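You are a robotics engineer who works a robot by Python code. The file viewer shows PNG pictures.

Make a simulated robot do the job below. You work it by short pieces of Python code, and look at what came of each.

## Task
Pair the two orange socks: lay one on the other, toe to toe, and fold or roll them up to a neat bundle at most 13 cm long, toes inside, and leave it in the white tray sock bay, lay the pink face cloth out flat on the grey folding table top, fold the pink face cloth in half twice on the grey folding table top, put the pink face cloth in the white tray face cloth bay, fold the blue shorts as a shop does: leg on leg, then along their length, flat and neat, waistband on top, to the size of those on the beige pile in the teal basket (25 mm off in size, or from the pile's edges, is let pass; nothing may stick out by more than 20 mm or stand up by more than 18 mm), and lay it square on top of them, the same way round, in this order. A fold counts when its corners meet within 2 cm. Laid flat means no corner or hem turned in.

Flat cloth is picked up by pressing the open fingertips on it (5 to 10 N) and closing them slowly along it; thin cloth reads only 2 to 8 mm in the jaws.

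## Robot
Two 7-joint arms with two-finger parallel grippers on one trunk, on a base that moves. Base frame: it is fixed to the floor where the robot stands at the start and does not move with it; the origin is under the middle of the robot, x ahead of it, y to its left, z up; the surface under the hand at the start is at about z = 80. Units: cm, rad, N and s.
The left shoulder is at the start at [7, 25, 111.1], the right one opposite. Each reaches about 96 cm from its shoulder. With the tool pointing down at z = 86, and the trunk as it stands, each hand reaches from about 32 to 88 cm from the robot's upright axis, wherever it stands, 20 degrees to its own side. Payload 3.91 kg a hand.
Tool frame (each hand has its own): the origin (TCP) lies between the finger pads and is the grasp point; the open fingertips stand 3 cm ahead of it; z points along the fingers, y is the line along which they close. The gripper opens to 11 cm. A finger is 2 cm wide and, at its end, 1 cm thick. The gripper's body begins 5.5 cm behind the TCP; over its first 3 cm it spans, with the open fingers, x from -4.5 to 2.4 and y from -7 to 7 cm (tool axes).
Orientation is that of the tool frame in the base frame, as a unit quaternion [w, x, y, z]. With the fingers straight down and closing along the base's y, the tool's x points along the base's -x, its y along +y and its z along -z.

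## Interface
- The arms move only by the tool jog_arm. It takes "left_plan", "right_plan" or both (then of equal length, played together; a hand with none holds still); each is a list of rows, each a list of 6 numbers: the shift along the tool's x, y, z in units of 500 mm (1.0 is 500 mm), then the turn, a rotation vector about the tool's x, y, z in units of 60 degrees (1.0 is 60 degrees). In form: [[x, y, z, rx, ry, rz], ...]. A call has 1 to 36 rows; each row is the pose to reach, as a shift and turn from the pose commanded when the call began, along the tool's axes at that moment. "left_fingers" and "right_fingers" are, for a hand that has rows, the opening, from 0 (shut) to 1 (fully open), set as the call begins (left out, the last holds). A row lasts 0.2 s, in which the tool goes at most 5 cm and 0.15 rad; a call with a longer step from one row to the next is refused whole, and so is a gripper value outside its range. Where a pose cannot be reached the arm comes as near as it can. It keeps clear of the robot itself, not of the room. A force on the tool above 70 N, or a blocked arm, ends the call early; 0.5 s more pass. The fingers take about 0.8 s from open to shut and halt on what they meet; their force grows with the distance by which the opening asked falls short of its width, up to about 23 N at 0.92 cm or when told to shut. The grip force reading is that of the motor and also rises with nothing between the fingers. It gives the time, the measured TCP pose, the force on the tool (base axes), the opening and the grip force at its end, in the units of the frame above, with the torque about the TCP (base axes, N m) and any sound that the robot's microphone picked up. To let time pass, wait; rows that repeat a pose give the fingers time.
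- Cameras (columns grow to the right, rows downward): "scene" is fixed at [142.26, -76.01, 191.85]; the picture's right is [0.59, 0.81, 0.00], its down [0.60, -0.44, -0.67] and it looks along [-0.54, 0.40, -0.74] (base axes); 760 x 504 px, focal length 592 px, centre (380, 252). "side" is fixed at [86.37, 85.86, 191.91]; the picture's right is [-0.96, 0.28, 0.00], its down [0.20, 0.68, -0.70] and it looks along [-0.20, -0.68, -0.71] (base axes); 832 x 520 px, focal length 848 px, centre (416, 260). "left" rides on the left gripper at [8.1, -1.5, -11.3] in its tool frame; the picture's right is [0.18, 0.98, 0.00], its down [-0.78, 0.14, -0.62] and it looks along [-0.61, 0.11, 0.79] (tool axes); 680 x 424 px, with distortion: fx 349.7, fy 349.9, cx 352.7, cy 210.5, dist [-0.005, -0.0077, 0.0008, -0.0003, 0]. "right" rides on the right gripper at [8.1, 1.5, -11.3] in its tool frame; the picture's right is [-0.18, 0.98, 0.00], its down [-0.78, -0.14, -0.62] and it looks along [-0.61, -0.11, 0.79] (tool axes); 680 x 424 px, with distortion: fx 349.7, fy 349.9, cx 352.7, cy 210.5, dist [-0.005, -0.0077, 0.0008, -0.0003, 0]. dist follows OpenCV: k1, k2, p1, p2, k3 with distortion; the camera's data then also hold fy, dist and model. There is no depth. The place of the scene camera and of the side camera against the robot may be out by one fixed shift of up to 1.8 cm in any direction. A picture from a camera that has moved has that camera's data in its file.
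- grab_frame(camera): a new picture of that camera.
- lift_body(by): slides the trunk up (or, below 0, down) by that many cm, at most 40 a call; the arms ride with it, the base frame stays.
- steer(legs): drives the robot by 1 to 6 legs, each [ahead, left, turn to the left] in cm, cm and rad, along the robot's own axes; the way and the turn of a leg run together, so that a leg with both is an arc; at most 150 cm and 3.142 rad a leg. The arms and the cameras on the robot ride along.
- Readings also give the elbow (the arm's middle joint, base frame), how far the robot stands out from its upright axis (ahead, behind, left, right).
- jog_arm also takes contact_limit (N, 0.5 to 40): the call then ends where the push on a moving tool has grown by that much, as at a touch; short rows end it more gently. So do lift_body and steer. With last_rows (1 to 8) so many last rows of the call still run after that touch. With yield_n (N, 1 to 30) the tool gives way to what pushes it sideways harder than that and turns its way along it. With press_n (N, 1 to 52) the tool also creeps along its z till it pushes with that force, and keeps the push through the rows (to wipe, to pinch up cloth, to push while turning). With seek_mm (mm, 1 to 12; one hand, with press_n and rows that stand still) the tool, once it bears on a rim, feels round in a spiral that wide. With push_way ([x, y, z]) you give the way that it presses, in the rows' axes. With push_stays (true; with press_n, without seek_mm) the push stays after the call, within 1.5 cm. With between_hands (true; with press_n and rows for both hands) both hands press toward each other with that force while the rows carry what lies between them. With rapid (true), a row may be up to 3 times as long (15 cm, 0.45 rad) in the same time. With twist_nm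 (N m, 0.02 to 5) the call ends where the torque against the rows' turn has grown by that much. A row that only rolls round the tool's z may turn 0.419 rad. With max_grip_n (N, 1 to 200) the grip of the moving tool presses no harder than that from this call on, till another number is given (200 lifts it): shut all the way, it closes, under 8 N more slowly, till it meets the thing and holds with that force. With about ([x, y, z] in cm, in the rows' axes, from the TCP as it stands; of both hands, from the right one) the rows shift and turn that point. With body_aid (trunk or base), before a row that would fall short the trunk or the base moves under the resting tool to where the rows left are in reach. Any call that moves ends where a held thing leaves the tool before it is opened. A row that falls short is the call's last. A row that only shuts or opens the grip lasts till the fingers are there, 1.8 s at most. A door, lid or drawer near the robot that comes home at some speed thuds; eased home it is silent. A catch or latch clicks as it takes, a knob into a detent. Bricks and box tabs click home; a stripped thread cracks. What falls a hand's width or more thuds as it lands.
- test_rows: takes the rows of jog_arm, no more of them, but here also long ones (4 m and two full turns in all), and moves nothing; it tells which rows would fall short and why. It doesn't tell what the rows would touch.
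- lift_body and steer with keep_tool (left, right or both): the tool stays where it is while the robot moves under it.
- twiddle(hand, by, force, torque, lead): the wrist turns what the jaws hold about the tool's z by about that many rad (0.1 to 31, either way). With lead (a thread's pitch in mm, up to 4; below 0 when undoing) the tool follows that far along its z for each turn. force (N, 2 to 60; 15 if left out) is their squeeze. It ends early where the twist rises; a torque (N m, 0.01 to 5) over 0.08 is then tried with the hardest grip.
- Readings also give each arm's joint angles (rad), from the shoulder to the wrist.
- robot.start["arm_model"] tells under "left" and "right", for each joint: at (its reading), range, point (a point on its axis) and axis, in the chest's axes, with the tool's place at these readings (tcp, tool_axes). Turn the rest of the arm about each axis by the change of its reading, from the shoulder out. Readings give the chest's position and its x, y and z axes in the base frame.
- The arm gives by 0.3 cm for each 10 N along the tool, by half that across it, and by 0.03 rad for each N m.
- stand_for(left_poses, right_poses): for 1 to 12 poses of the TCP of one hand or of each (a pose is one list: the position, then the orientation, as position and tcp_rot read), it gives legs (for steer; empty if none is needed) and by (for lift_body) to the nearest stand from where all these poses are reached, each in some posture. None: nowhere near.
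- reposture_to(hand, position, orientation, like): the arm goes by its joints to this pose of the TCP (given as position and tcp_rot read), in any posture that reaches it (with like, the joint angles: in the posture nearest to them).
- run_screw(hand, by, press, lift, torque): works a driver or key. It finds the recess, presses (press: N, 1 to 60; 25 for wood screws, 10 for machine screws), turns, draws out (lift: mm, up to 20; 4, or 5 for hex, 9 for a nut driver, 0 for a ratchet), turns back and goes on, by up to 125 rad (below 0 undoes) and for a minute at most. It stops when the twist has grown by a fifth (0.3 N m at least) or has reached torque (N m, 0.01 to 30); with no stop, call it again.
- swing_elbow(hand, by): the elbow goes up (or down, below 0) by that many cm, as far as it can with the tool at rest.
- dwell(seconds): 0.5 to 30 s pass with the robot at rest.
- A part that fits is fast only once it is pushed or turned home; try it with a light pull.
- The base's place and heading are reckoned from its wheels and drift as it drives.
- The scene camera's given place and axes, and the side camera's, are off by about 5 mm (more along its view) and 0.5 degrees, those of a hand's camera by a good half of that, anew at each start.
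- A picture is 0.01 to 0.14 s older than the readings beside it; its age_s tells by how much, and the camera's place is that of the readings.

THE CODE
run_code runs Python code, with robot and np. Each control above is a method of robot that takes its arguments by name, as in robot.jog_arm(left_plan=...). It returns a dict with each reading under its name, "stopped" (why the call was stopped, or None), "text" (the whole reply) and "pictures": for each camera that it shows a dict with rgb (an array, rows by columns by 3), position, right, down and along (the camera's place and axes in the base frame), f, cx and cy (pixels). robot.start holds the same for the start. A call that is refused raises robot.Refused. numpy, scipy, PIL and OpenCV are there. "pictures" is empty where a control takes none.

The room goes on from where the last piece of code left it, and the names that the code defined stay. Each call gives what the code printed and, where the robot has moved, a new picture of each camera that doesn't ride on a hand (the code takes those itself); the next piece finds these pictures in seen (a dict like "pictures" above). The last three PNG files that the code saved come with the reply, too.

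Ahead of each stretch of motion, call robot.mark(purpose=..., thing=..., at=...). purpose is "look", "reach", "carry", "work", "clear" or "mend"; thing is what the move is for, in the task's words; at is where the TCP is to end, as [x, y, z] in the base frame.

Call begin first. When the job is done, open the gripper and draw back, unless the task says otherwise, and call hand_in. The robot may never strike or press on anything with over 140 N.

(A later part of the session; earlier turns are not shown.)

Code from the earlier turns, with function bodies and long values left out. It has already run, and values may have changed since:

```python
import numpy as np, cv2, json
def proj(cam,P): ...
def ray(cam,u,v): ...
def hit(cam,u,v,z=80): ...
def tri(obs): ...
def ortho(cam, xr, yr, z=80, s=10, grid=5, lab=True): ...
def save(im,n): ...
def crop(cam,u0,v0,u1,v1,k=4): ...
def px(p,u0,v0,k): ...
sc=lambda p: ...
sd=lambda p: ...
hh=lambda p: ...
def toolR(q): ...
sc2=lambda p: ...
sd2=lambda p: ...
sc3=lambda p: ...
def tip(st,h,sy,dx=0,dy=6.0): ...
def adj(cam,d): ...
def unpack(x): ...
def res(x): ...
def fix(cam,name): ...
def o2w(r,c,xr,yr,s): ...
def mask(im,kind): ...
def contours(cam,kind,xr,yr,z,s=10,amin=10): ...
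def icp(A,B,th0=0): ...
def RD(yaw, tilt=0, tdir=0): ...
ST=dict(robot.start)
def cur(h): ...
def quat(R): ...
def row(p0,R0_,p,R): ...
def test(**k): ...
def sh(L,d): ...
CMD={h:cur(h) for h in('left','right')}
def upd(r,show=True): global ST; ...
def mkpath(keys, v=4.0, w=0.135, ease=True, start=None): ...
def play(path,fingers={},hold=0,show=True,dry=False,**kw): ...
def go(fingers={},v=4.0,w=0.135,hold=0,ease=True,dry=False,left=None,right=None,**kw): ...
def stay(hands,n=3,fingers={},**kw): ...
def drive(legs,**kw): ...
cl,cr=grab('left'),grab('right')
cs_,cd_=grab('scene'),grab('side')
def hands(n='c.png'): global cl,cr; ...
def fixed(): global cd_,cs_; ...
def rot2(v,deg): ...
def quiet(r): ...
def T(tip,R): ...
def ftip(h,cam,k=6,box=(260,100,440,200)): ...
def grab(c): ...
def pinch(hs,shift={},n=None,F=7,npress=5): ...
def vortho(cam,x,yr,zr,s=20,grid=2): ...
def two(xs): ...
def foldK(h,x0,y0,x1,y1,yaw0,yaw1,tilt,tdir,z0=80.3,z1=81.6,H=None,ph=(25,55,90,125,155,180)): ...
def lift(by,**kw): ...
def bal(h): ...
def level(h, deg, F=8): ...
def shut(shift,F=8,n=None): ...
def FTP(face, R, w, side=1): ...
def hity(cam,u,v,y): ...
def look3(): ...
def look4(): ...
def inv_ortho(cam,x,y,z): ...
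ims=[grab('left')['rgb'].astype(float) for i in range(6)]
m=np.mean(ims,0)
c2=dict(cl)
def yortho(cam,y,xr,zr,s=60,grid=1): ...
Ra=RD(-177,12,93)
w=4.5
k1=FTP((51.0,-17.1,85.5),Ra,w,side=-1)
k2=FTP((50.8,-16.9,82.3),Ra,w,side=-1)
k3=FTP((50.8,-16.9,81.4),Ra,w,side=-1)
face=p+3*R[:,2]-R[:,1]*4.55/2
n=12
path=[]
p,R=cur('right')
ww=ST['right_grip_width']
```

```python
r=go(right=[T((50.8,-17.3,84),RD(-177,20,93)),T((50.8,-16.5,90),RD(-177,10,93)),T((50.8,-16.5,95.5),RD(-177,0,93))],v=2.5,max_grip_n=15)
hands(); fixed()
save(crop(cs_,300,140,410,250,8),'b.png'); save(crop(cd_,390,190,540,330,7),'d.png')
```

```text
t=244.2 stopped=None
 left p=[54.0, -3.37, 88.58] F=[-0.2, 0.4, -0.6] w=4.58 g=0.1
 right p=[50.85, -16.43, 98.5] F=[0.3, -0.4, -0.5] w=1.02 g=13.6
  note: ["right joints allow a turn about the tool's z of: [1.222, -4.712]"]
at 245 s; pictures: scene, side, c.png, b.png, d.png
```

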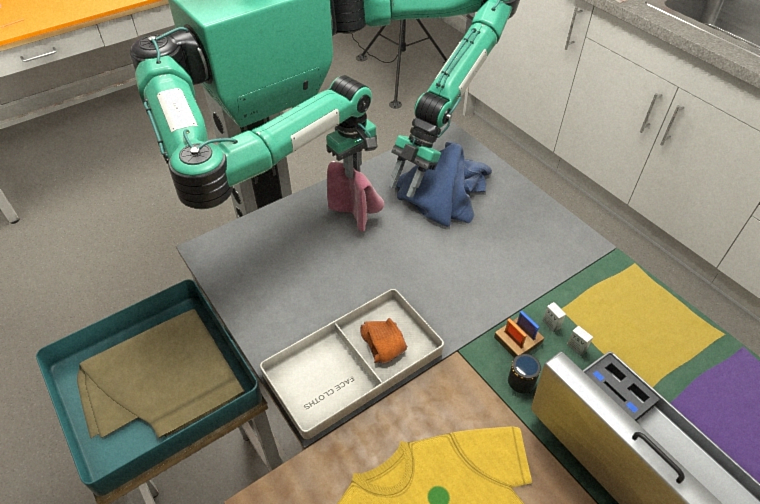

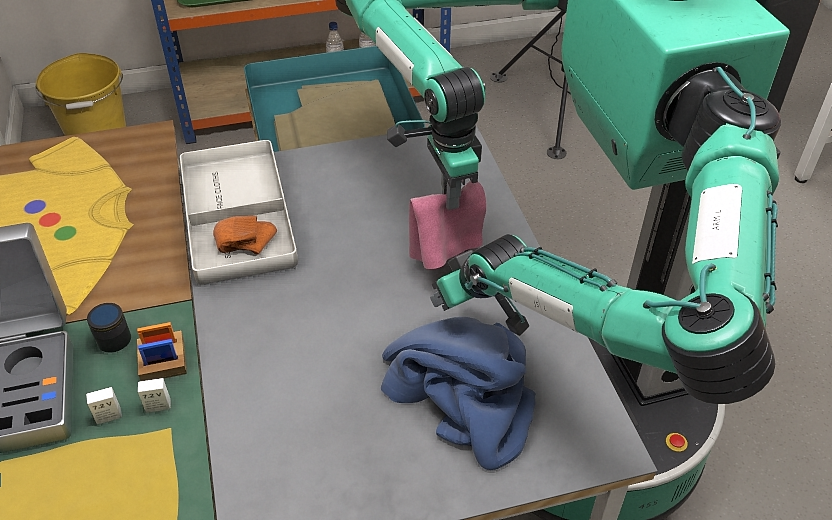

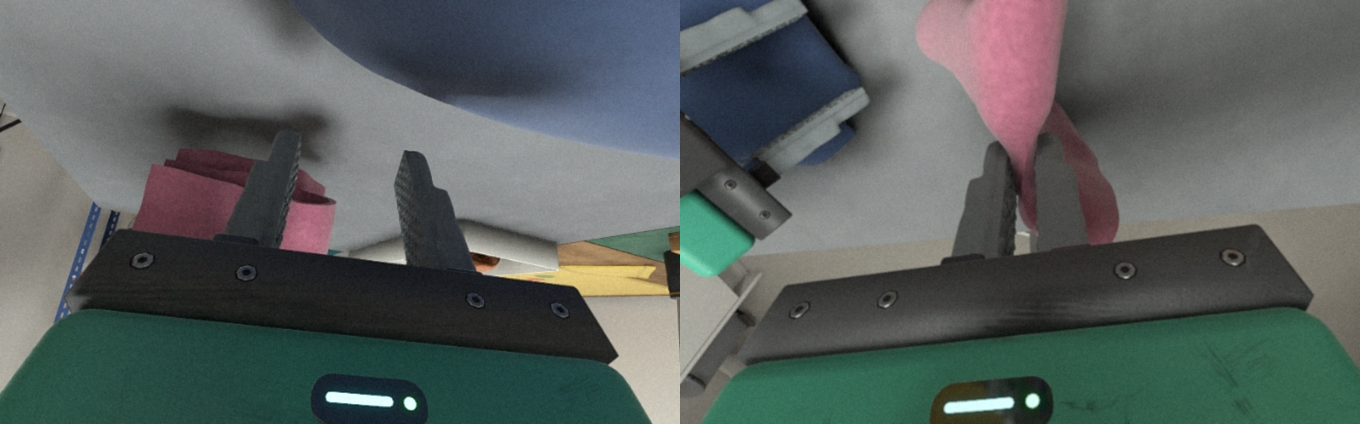

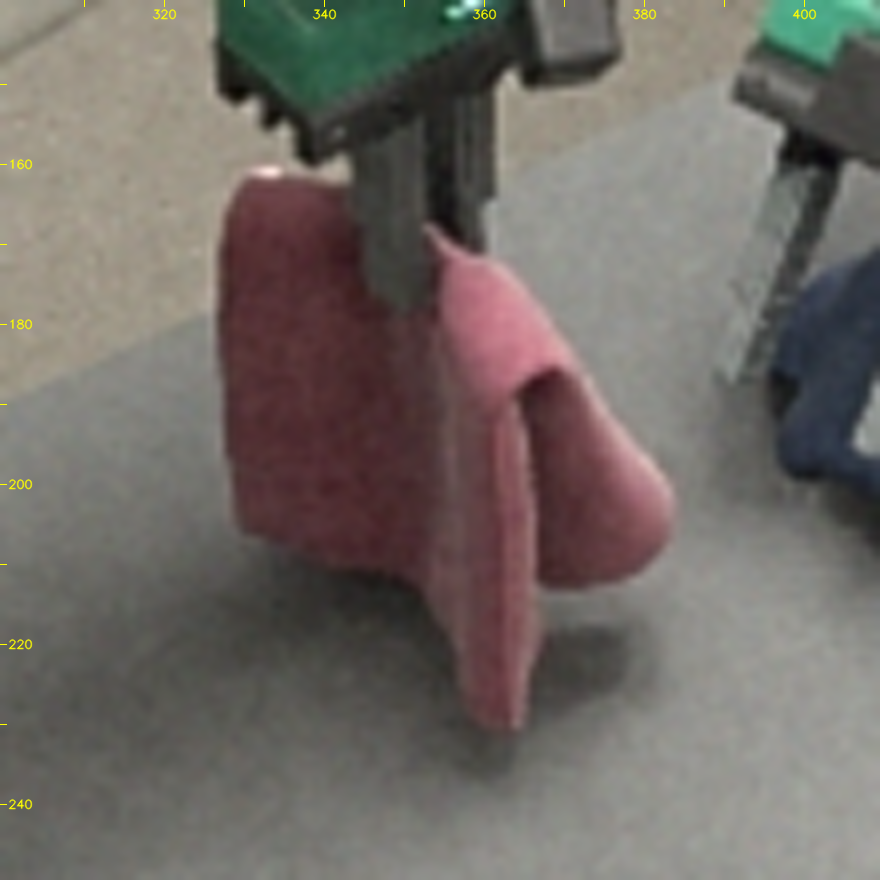

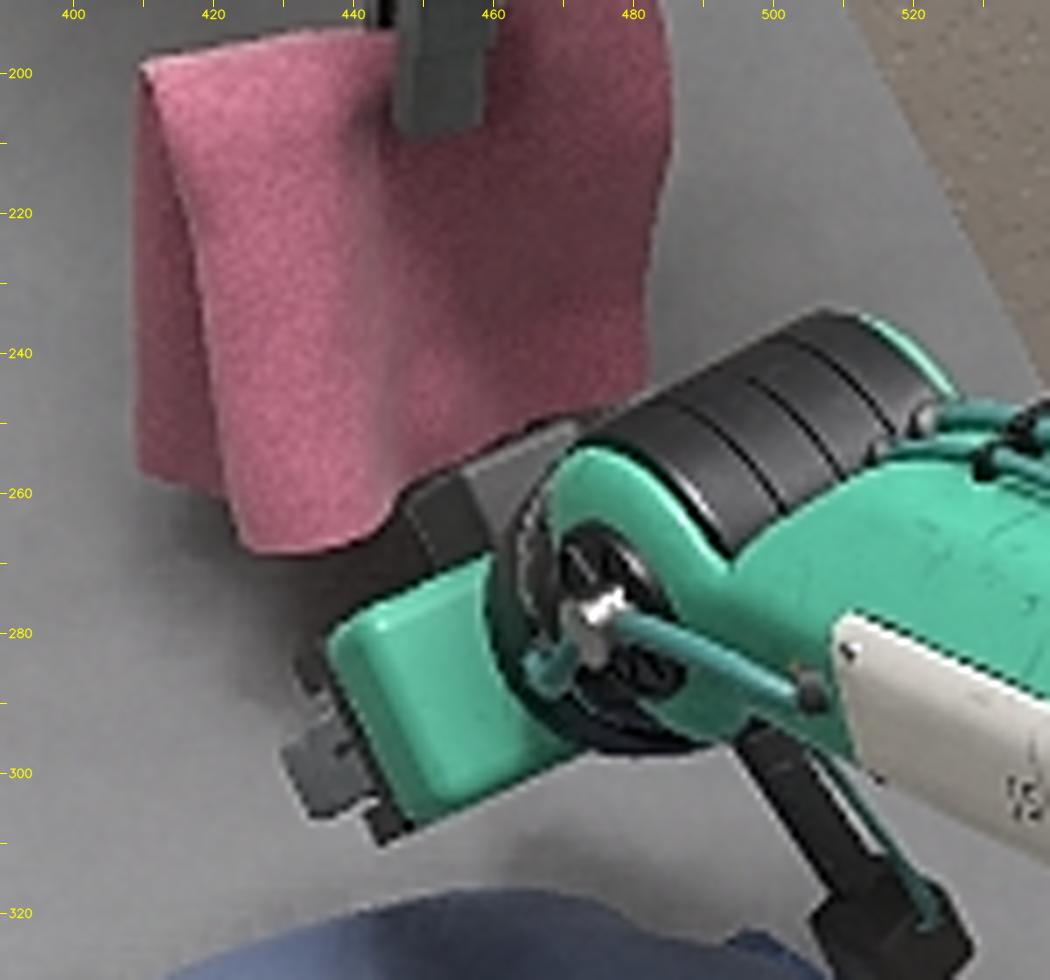

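```python
m=np.mean([grab('left')['rgb'].astype(float) for i in range(6)],0)
c2=dict(cl); c2['rgb']=np.clip((m/255)**.5*330-30,0,255).astype(np.uint8)
save(crop(c2,120,100,360,260,5)[::-1,::-1].copy(),'a.png')
save(crop(cr,200,0,480,260,4),'b.png')
```

```text
at 246 s; pictures: a.png, b.png
```

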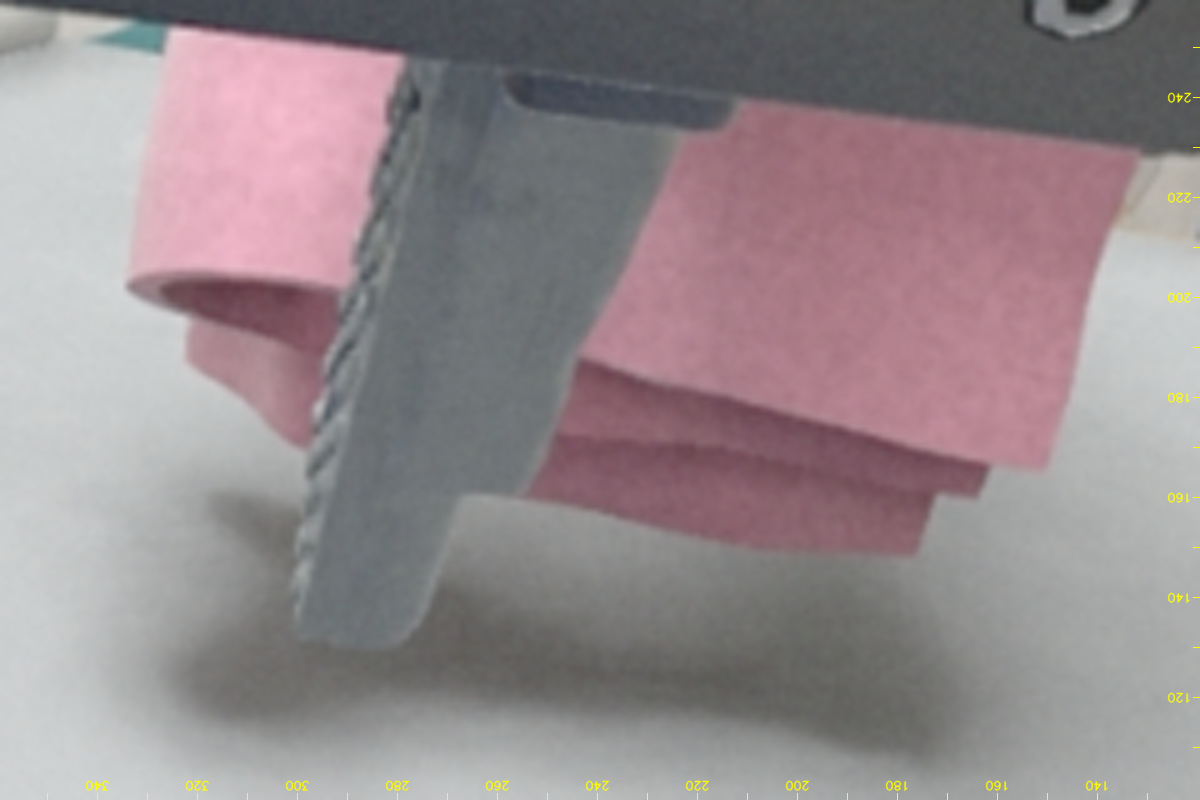

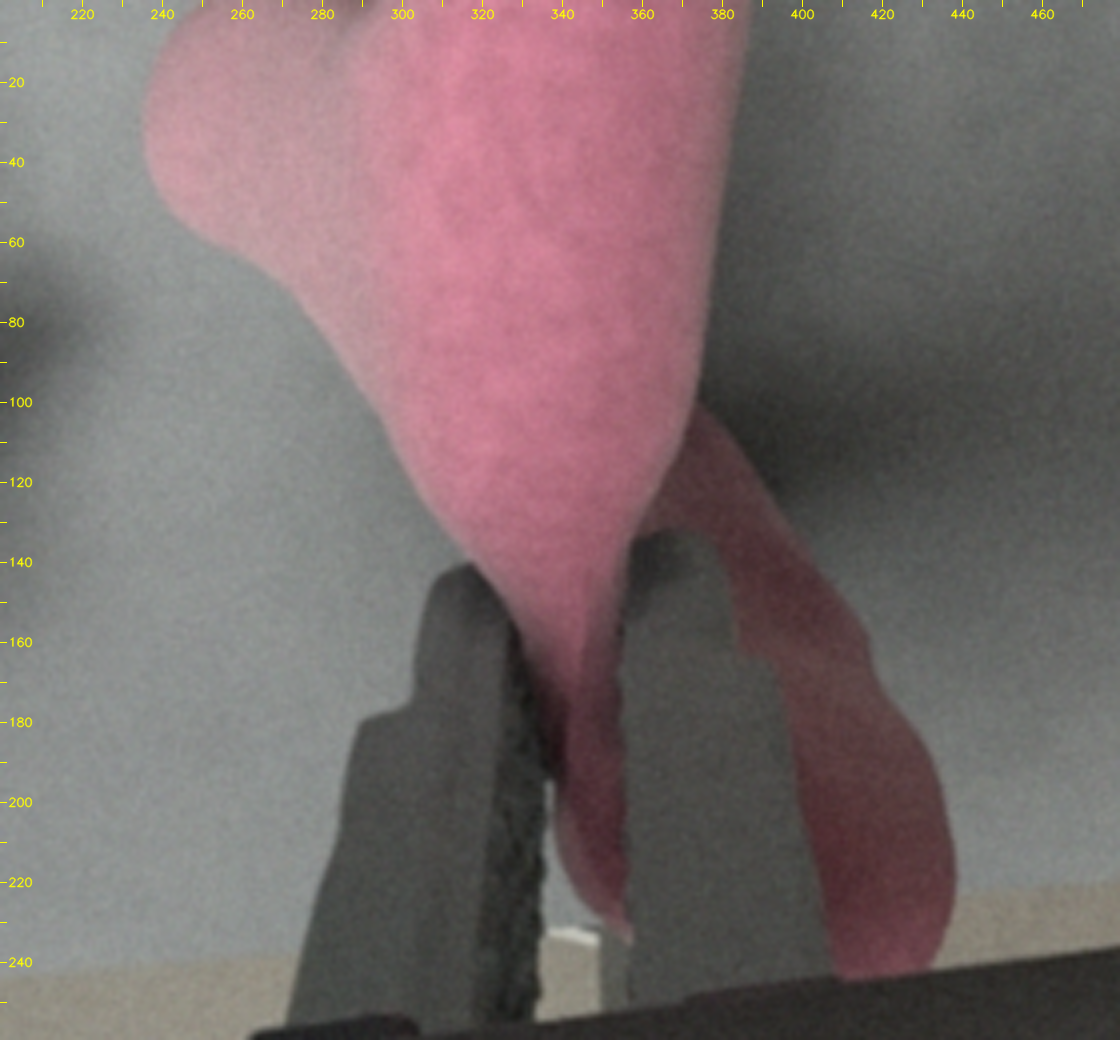

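```python
hands(); fixed()
print('lower far',tri([(cs_,363,230),(cd_,409.5,257),(cl,323,187)]))
print('lower near',tri([(cs_,330,206),(cl,177,149)]))
print('cone',tri([(cs_,382,205),(cd_,428,268),(cl,320,203)]))
print('L4 near',tri([(cd_,482,247),(cl,150,166)]))
save(crop(cs_,300,140,410,250,8),'b.png')
```

```text
lower far (array([ 57.24707637, -18.72531006,  82.47791962]), [0.17, 0.26, 0.12])
lower near (array([ 44.81118484, -20.33036872,  81.88272768]), [0.37, 0.37])
cone (array([ 55.65983884, -11.87439809,  86.09163199]), [0.16, 0.48, 0.52])
L4 near (array([ 44.90711183, -14.90528134,  85.24949926]), [0.27, 0.27])
at 246 s; pictures: c.png, b.png
```

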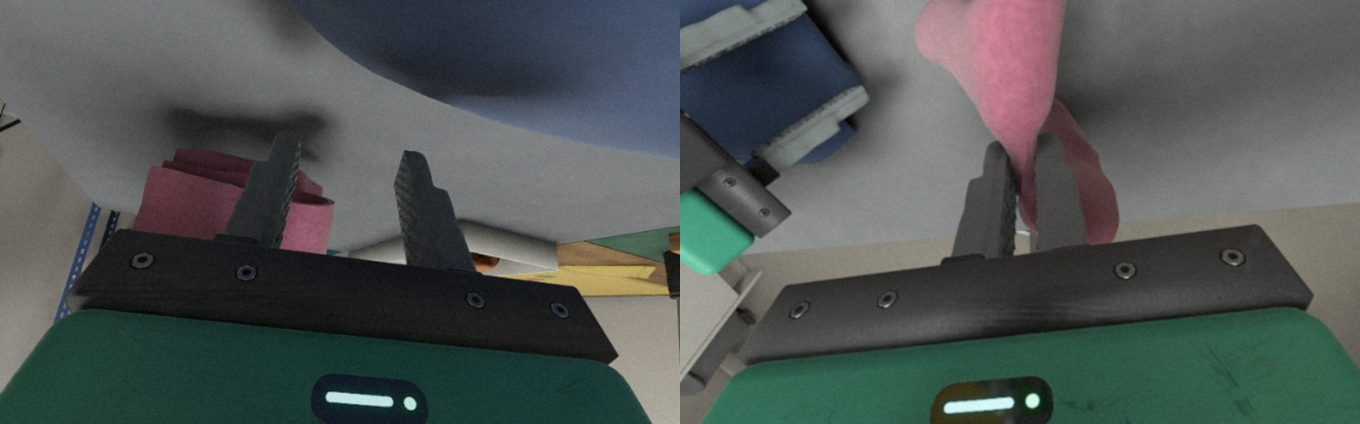

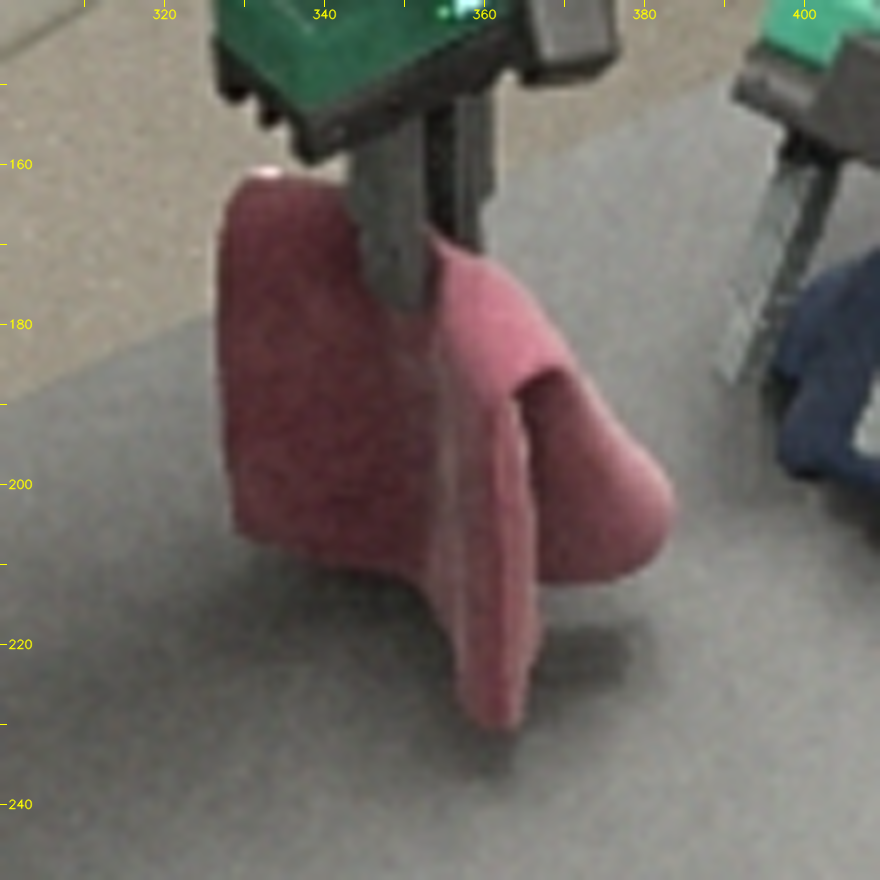

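```python
robot.mark(purpose='mend',thing='pink face cloth, lay it down again on the table',at=[50.8,-34,86.5])
R0r=RD(-180)
Rk=[T((50.8,-20.5,93.7),RD(-180,8,90)),T((50.8,-24.5,92.3),RD(-180,12,90)),T((50.8,-28.5,89.8),RD(-180,10,90)),T((50.8,-31.8,86.5),RD(-180,5,90)),T((50.8,-33.6,83.8),R0r)]
pL,RL=CMD['left']
L=[(pL+np.array([0,d,0]),RL) for d in (-2,-5,-8.5,-12,-14)]
r=go(left=L,right=Rk,v=1.8)
def look5(y):
    global c2
    hands(); fixed()
    m=np.mean([grab('left')['rgb'].astype(float) for i in range(3)],0)
    c2=dict(cl); c2['rgb']=np.clip((m/255)**.5*300-20,0,255).astype(np.uint8)
    save(yortho(c2,y,(41,60),(79,88),s=65),'a.png')
    save(np.hstack([ortho(cs_,(40,62),(y-18,y+4),z=81,s=28,grid=2),ortho(cd_,(40,62),(y-18,y+4),z=81,s=28,grid=2)]),'b.png')
look5(-22.5)
```

```text
t=249.6 stopped=None
 left p=[53.94, -17.32, 88.6] F=[-0.3, 0.6, -0.6] w=4.58 g=0.0
 right p=[50.86, -33.6, 86.8] F=[-0.2, -0.4, -0.3] w=1.0 g=14.0
  note: ["left joints allow a turn about the tool's z of: [4.538, -3.665]", "right joints allow a turn about the tool's z of: [1.571, -4.538]"]
at 250 s; pictures: scene, side, c.png, a.png, b.png
```

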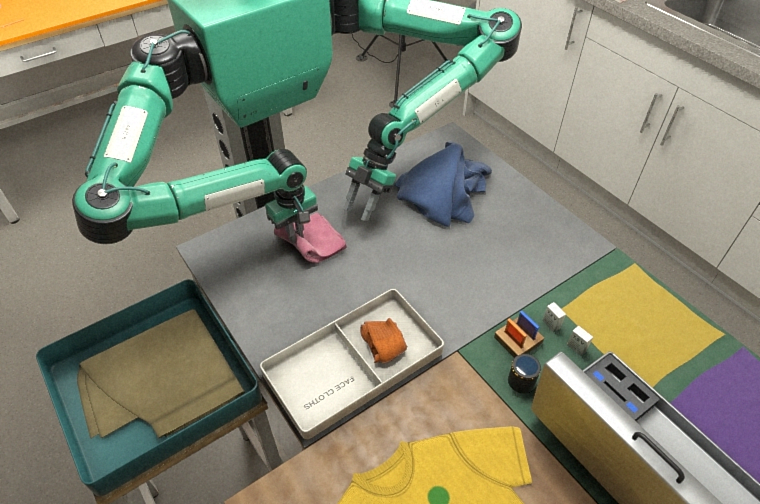

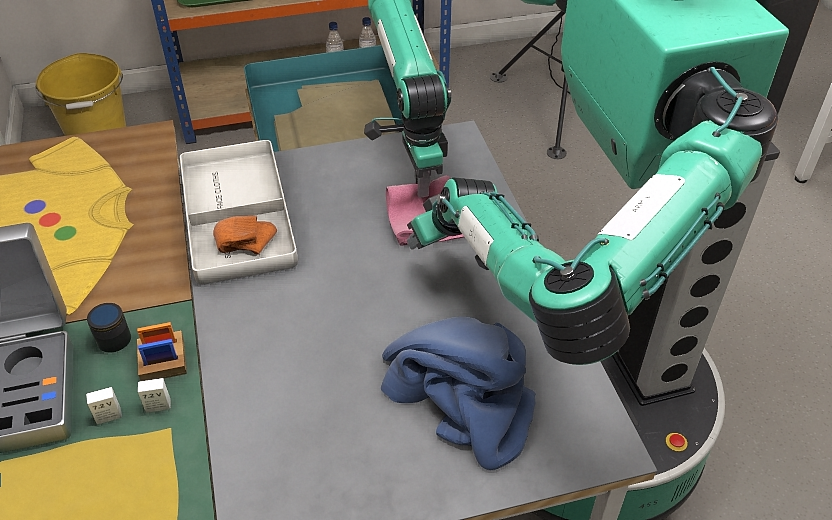

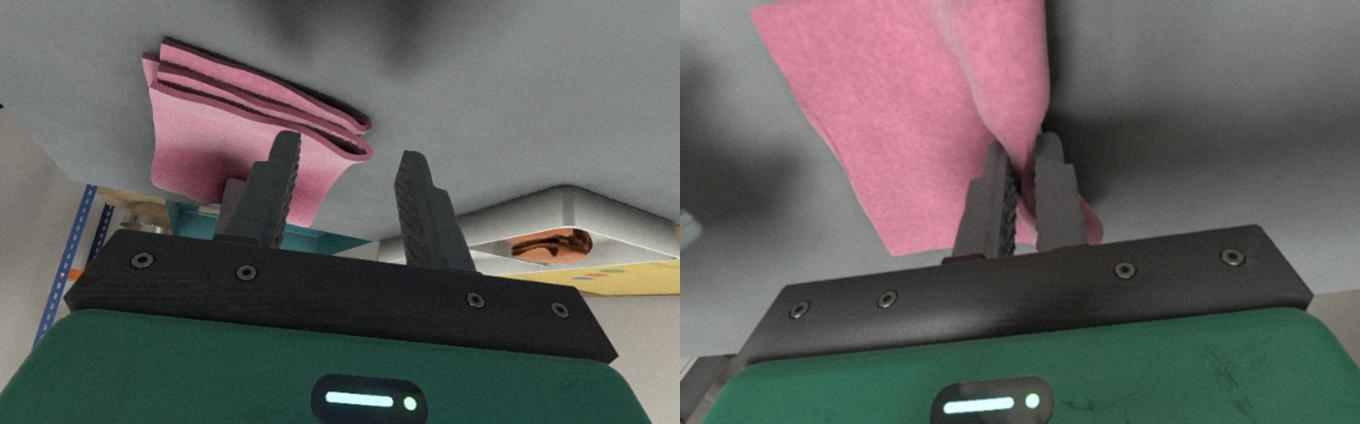

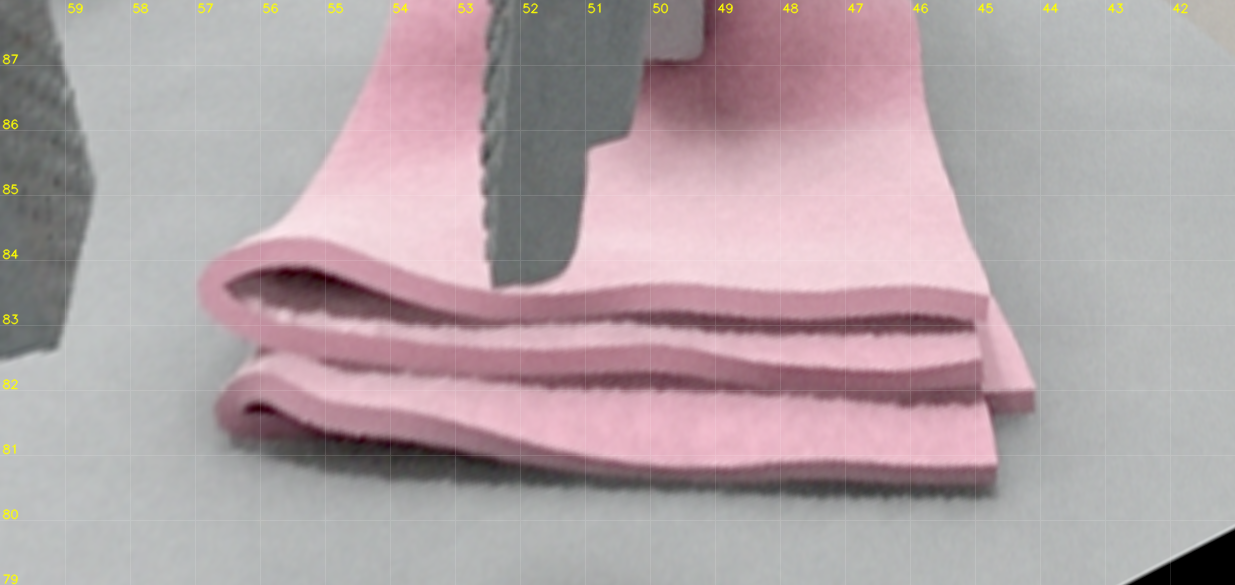

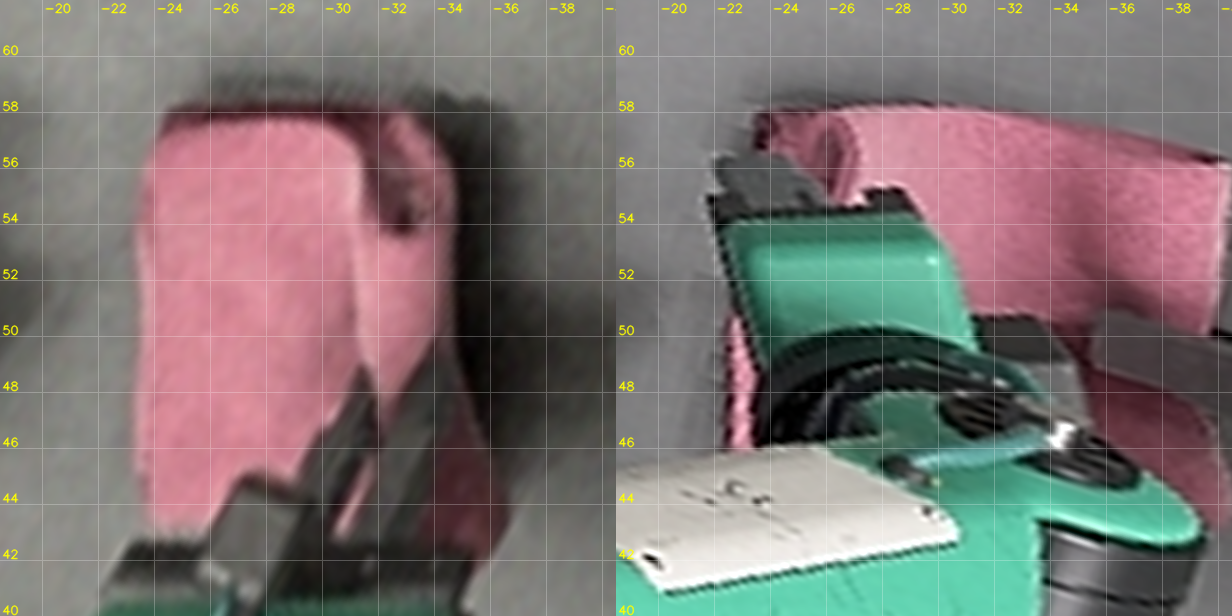

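```python
r=go(right=[T((50.8,-34.5,81.9),RD(-180,4,90))],v=0.9)
k=FTP((50.8,-34.1,82.1),RD(-180,4,90),5.5,side=-1)
p0=CMD['right'][0]; Re=RD(-180,4,90)
robot.mark(purpose='clear',thing='pink face cloth',at=[52,-37,91])
r=play({'right':[(p0+(k[0]-p0)*f,Re) for f in (0.8,1)]+[(k[0]+np.array([0,-1.0,0.8]),Re),(k[0]+np.array([0.3,-1.8,2.6]),Re),(k[0]+np.array([0.8,-1.5,4.8]),Re),(k[0]+np.array([1.2,-1,6]),Re)]},fingers={'right':5.5},max_grip_n=200)
look5(-24)
save(ortho(cr,(40,60),(-42,-20),z=81.0,s=38,grid=1),'d.png')
```

```text
t=250.6 stopped=None
 left p=[53.92, -17.36, 88.61] F=[-0.3, 0.7, -0.5] w=4.58 g=0.1
 right p=[50.86, -34.71, 84.99] F=[0.3, -0.2, 1.7] w=1.0 g=13.7
  note: ["right joints allow a turn about the tool's z of: [1.571, -4.712]"]
t=252.3 stopped=None
 left p=[53.95, -17.35, 88.59] F=[-0.2, 0.6, -0.4] w=4.58 g=0.0
 right p=[52.08, -38.07, 90.94] F=[0.2, -0.8, -0.4] w=5.5 g=0.1
  note: ["right joints allow a turn about the tool's z of: [1.571, -4.363]"]
at 252 s; pictures: scene, side, a.png, b.png, d.png
```

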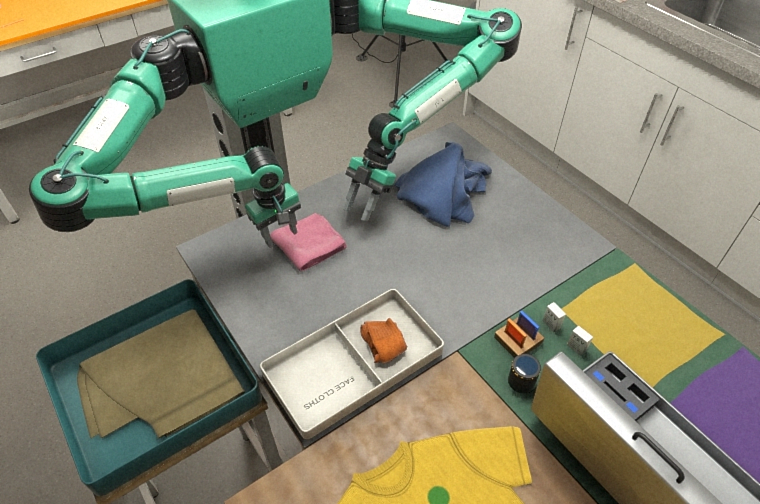

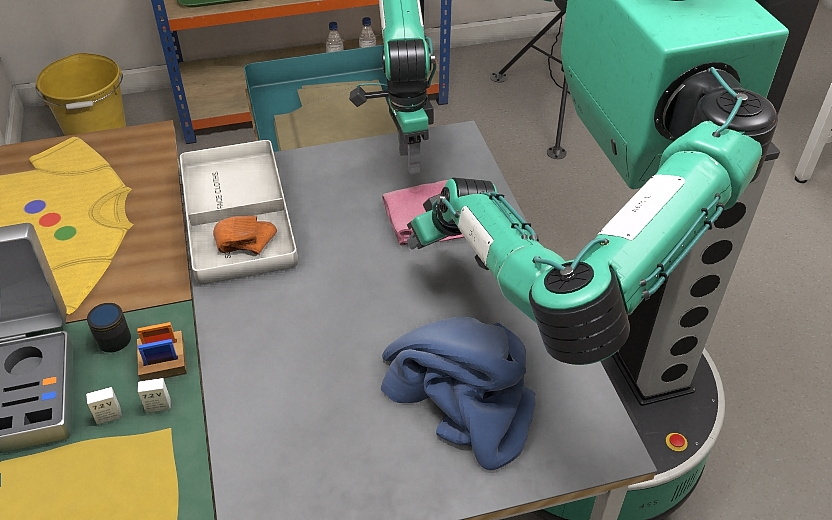

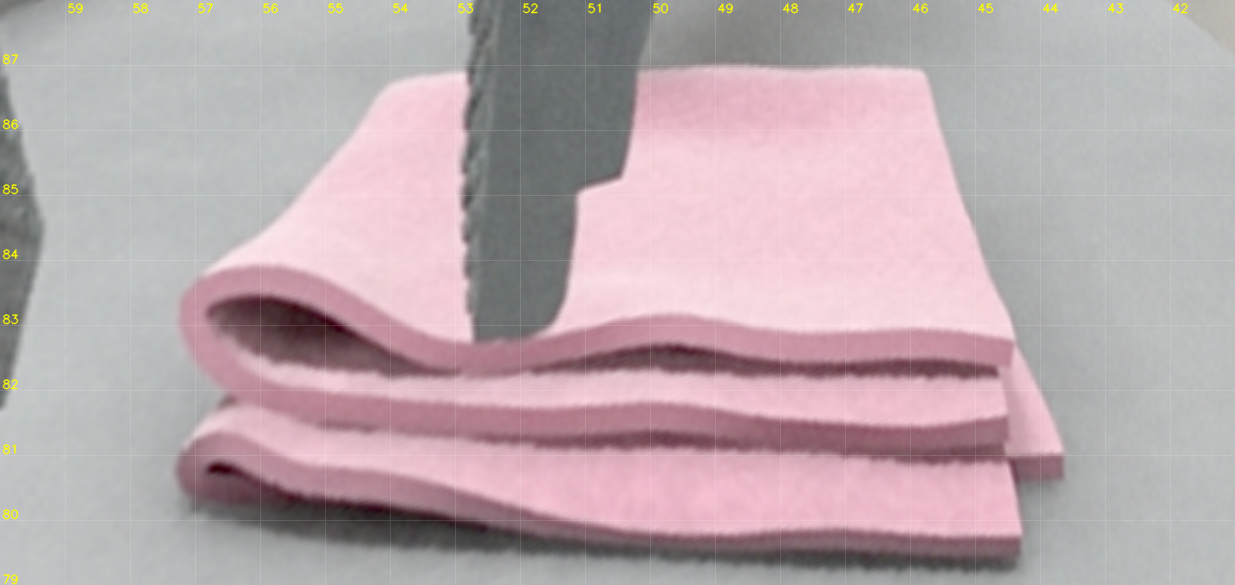

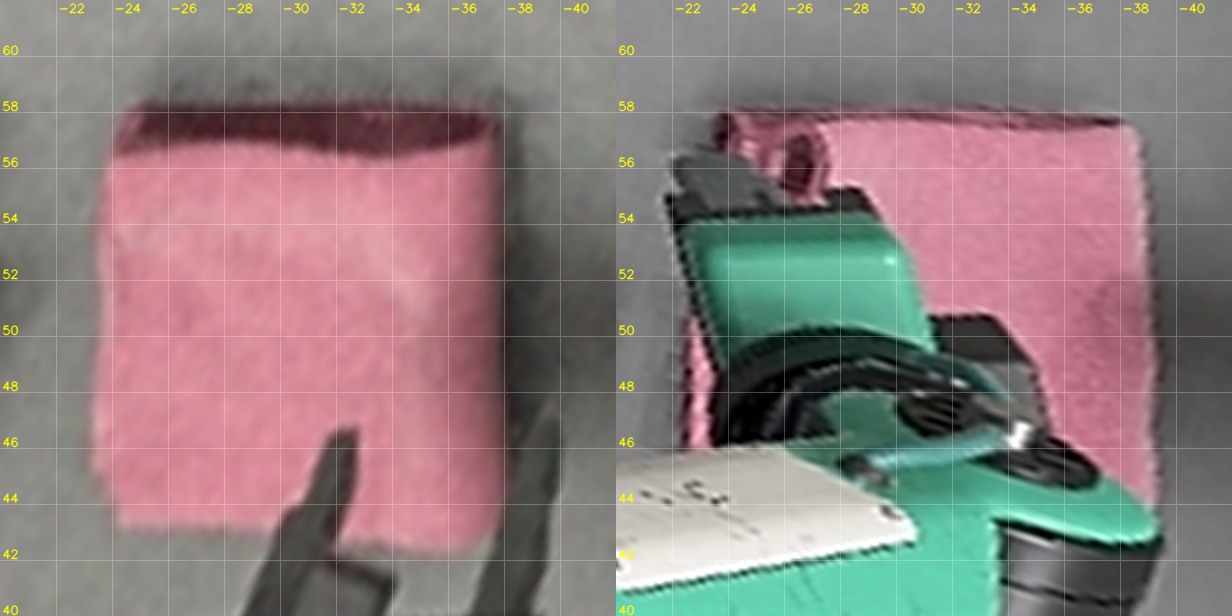

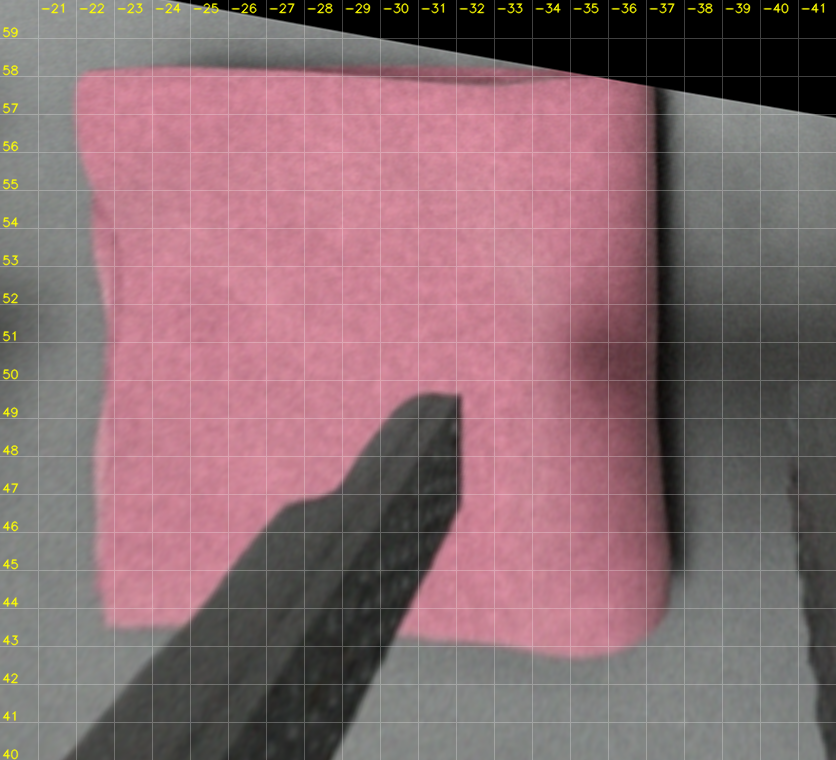

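```python
def RL(yaw,ay,ax):
    # fingers lean toward +y by ay and toward +x by ax (deg)
    d=np.array([np.tan(np.radians(ax)),np.tan(np.radians(ay))]); t=np.degrees(np.arctan(np.linalg.norm(d)))
    return RD(yaw,t,np.degrees(np.arctan2(d[1],d[0])))
for xl,xr,sx in [(47.3,55.6,14),(47.3,55.6,18)]:
    Ls=[T((xl-3,-18,92),RL(-30,-35,sx)),T((xl,-26,82.5),RL(0,-35,sx)),T((xl,-37,91),RL(0,-5,sx)),T((xl,-48,85),RL(0,15,sx))]
    Rs=[T((xr,-26,86),RL(-180,-15,-sx)),T((xr,-26.5,84),RL(-180,-20,-sx)),T((xr,-37,91),RL(-180,0,-sx)),T((xr,-48,85),RL(-180,20,-sx))]
    test(left=Ls,right=Rs)
print('upper tube',tri([(cl,368,158),(cd_,398.5,237)]) )
save(crop(cl,130,20,400,240,4),'a.png'); save(crop(cd_,375,170,460,255,10),'d.png')
```

```text
left hand would fall short: row 1, 4 (row 1: joint 4 at its end (1 is at the shoulder); short by 1.3 cm and 0.087 rad; no clear posture reaches the last pose from here; it does with the base 0.0 cm ahead and -10.0 to the left and the trunk moved by 15.0; with body_aid the robot looks for a place from which the rows are in reach)
left hand would fall short: row 1, 4 (row 1: joint 4 at its end (1 is at the shoulder); short by 2.1 cm and 0.122 rad; no clear posture reaches the last pose from here; it does with the base 0.0 cm ahead and -10.0 to the left; it does with the tool turned by [-0.506, 0.017, -0.157] rad about the base axes; with body_aid the robot looks for a place from which the rows are in reach)
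upper tube (array([ 57.82977781, -24.6665044 ,  82.43574582]), [0.32, 0.32])
at 252 s; pictures: scene, side, a.png, d.png
```

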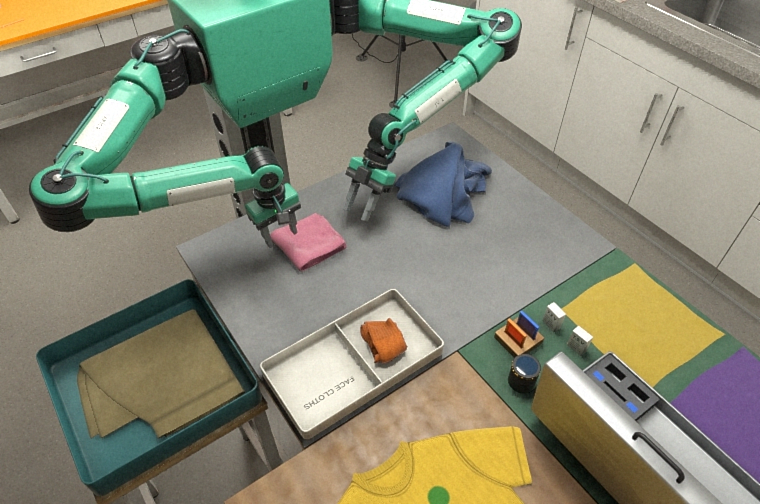

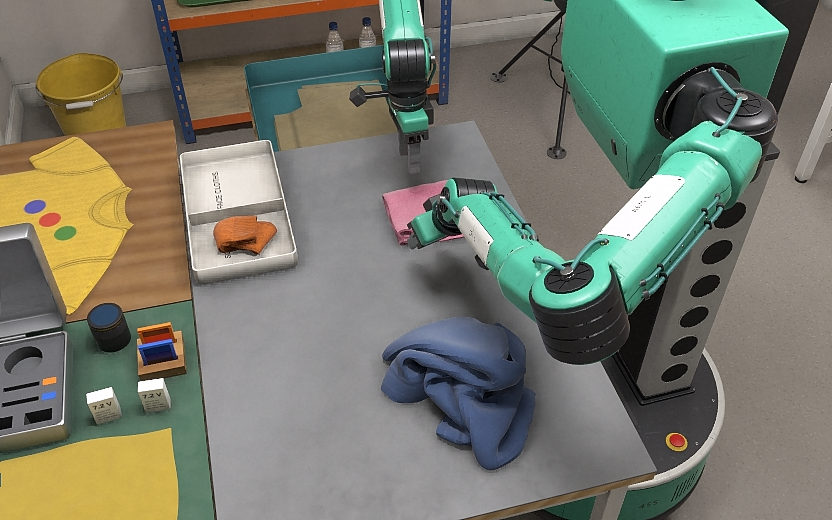

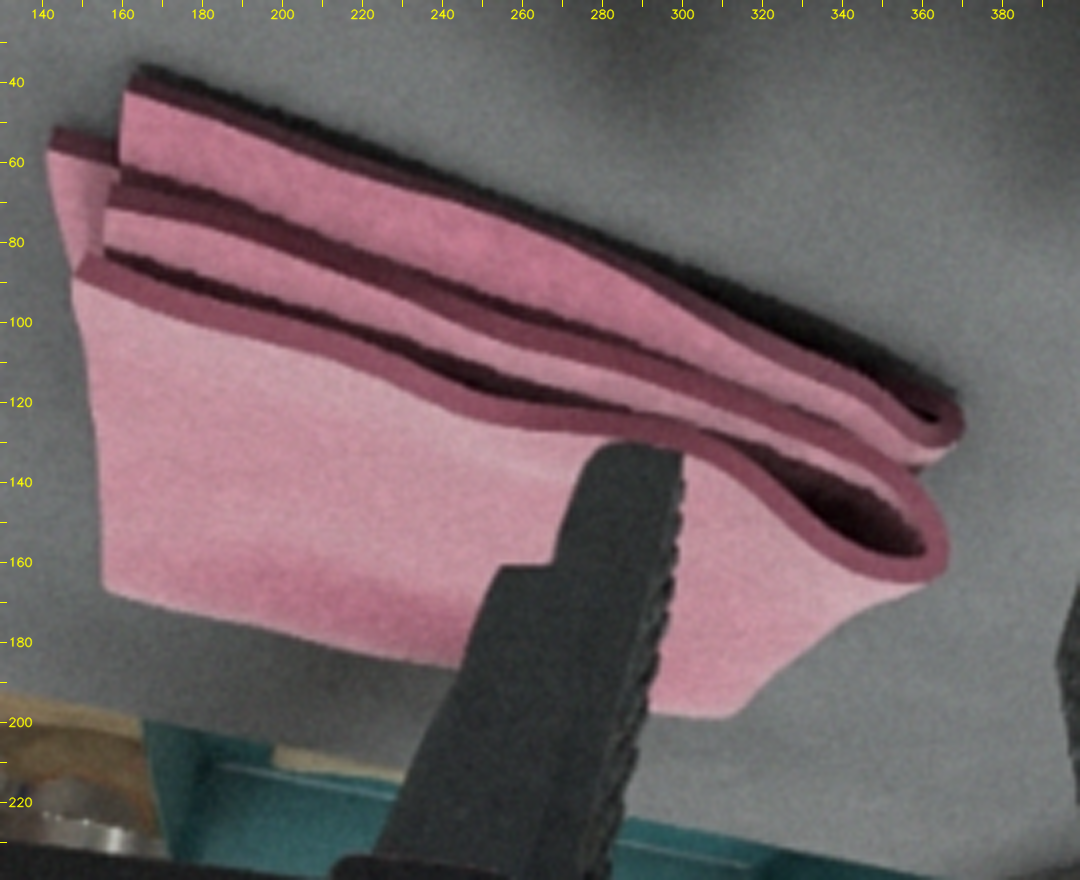

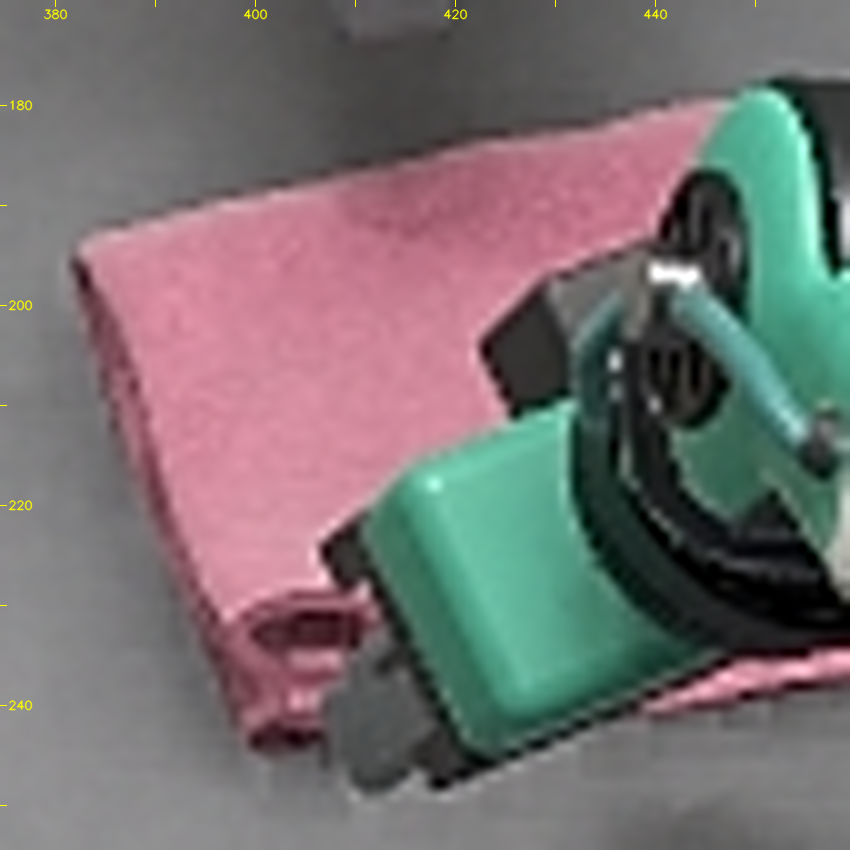

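```python
xl,xr=47.5,55.6
for ay,sx,y in [(0,14,-48),(-10,14,-48),(0,8,-48),(10,8,-48),(0,12,-46)]:
    Ls=[T((xl+1,-20,87),RL(-30,-35,sx)),T((xl,-26,82.5),RL(0,-35,sx)),T((xl,-37,91),RL(0,-15,sx)),T((xl,y,84),RL(0,ay,sx))]
    Rs=[T((xr,-30,88),RL(-180,-15,-16)),T((xr,-26.5,84),RL(-180,-20,-16)),T((xr,-37,91),RL(-180,0,-16)),T((xr,y,84),RL(-180,15,-16))]
    print(ay,sx,y); test(left=Ls,right=Rs)
print(ST['left_joint angles'],ST['right_joint angles'],ST['chest position'])
```

```text
0 14 -48
every row is in reach
-10 14 -48
every row is in reach
0 8 -48
every row is in reach
10 8 -48
left hand would fall short: row 4 (row 4: joint 2 at its end (1 is at the shoulder); short by 2.1 cm and 0.07 rad; no clear posture reaches the last pose from here; it does with the base 7.1 cm ahead and -7.1 to the left; it does with the tool turned by [-0.367, -0.367, -0.122] rad about the base axes; with body_aid the robot looks for a place from which the rows are in reach)
0 12 -46
every row is in reach
[1.555, 0.658, -1.981, 2.208, 1.031, -0.672, 0.45] [1.457, 0.901, -1.696, 2.274, -1.754, 1.389, 1.381] [10.44, -19.75, 118.0]
at 252 s; pictures: scene, side
```

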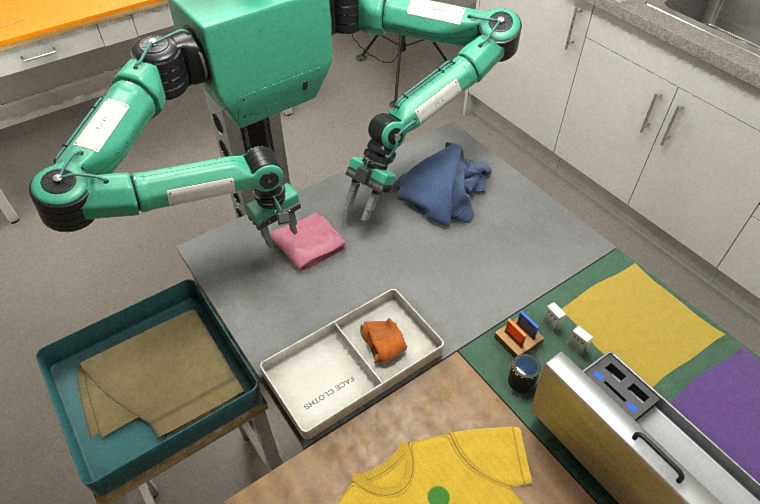

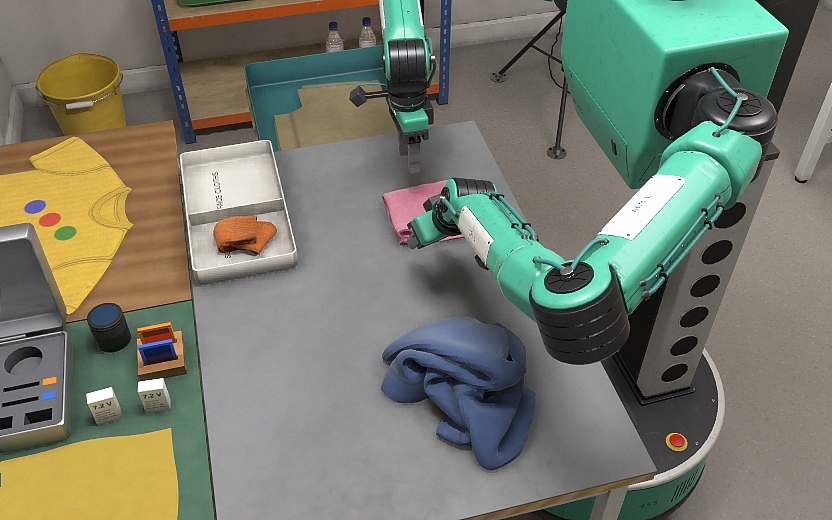

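```python
robot.mark(purpose='mend',thing='pink face cloth, take both corners of the upper half to redo the second fold',at=[55.7,-25.3,87.5])
RLs=RL(0,-35,12); RRs=RL(-180,-8,-16)
L=[T((50,-19,86.5),RL(-50,-35,8)),FTP((47.5,-20.5,83.5),RL(-15,-35,12),3.2,side=1),FTP((47.5,-21.7,82.2),RLs,3.2,side=1)]
Rk=[T((54,-36,88.5),RL(-180,2,-6)),T((55.9,-29,87.5),RL(-180,-5,-14)),FTP((55.9,-23.4,84.6),RRs,3.6,side=-1)]
r=go(left=L,right=Rk,fingers={'left':3.2,'right':3.6},v=3)
hands(); fixed()
save(np.hstack([crop(cl,200,0,440,250,3),crop(cr,220,0,460,250,3)]),'a.png')
save(crop(cs_,260,150,400,280,7),'b.png')
```

```text
t=255.0 stopped=None
 left p=[46.86, -21.18, 85.35] F=[-0.1, 0.4, -0.6] w=3.17 g=0.0
 right p=[56.75, -24.72, 87.67] F=[0.2, -0.4, -0.1] w=3.6 g=0.0
  note: ["left joints allow a turn about the tool's z of: [6.109, -2.443]", "right joints allow a turn about the tool's z of: [1.571, -4.363]"]
at 255 s; pictures: scene, side, c.png, a.png, b.png
```

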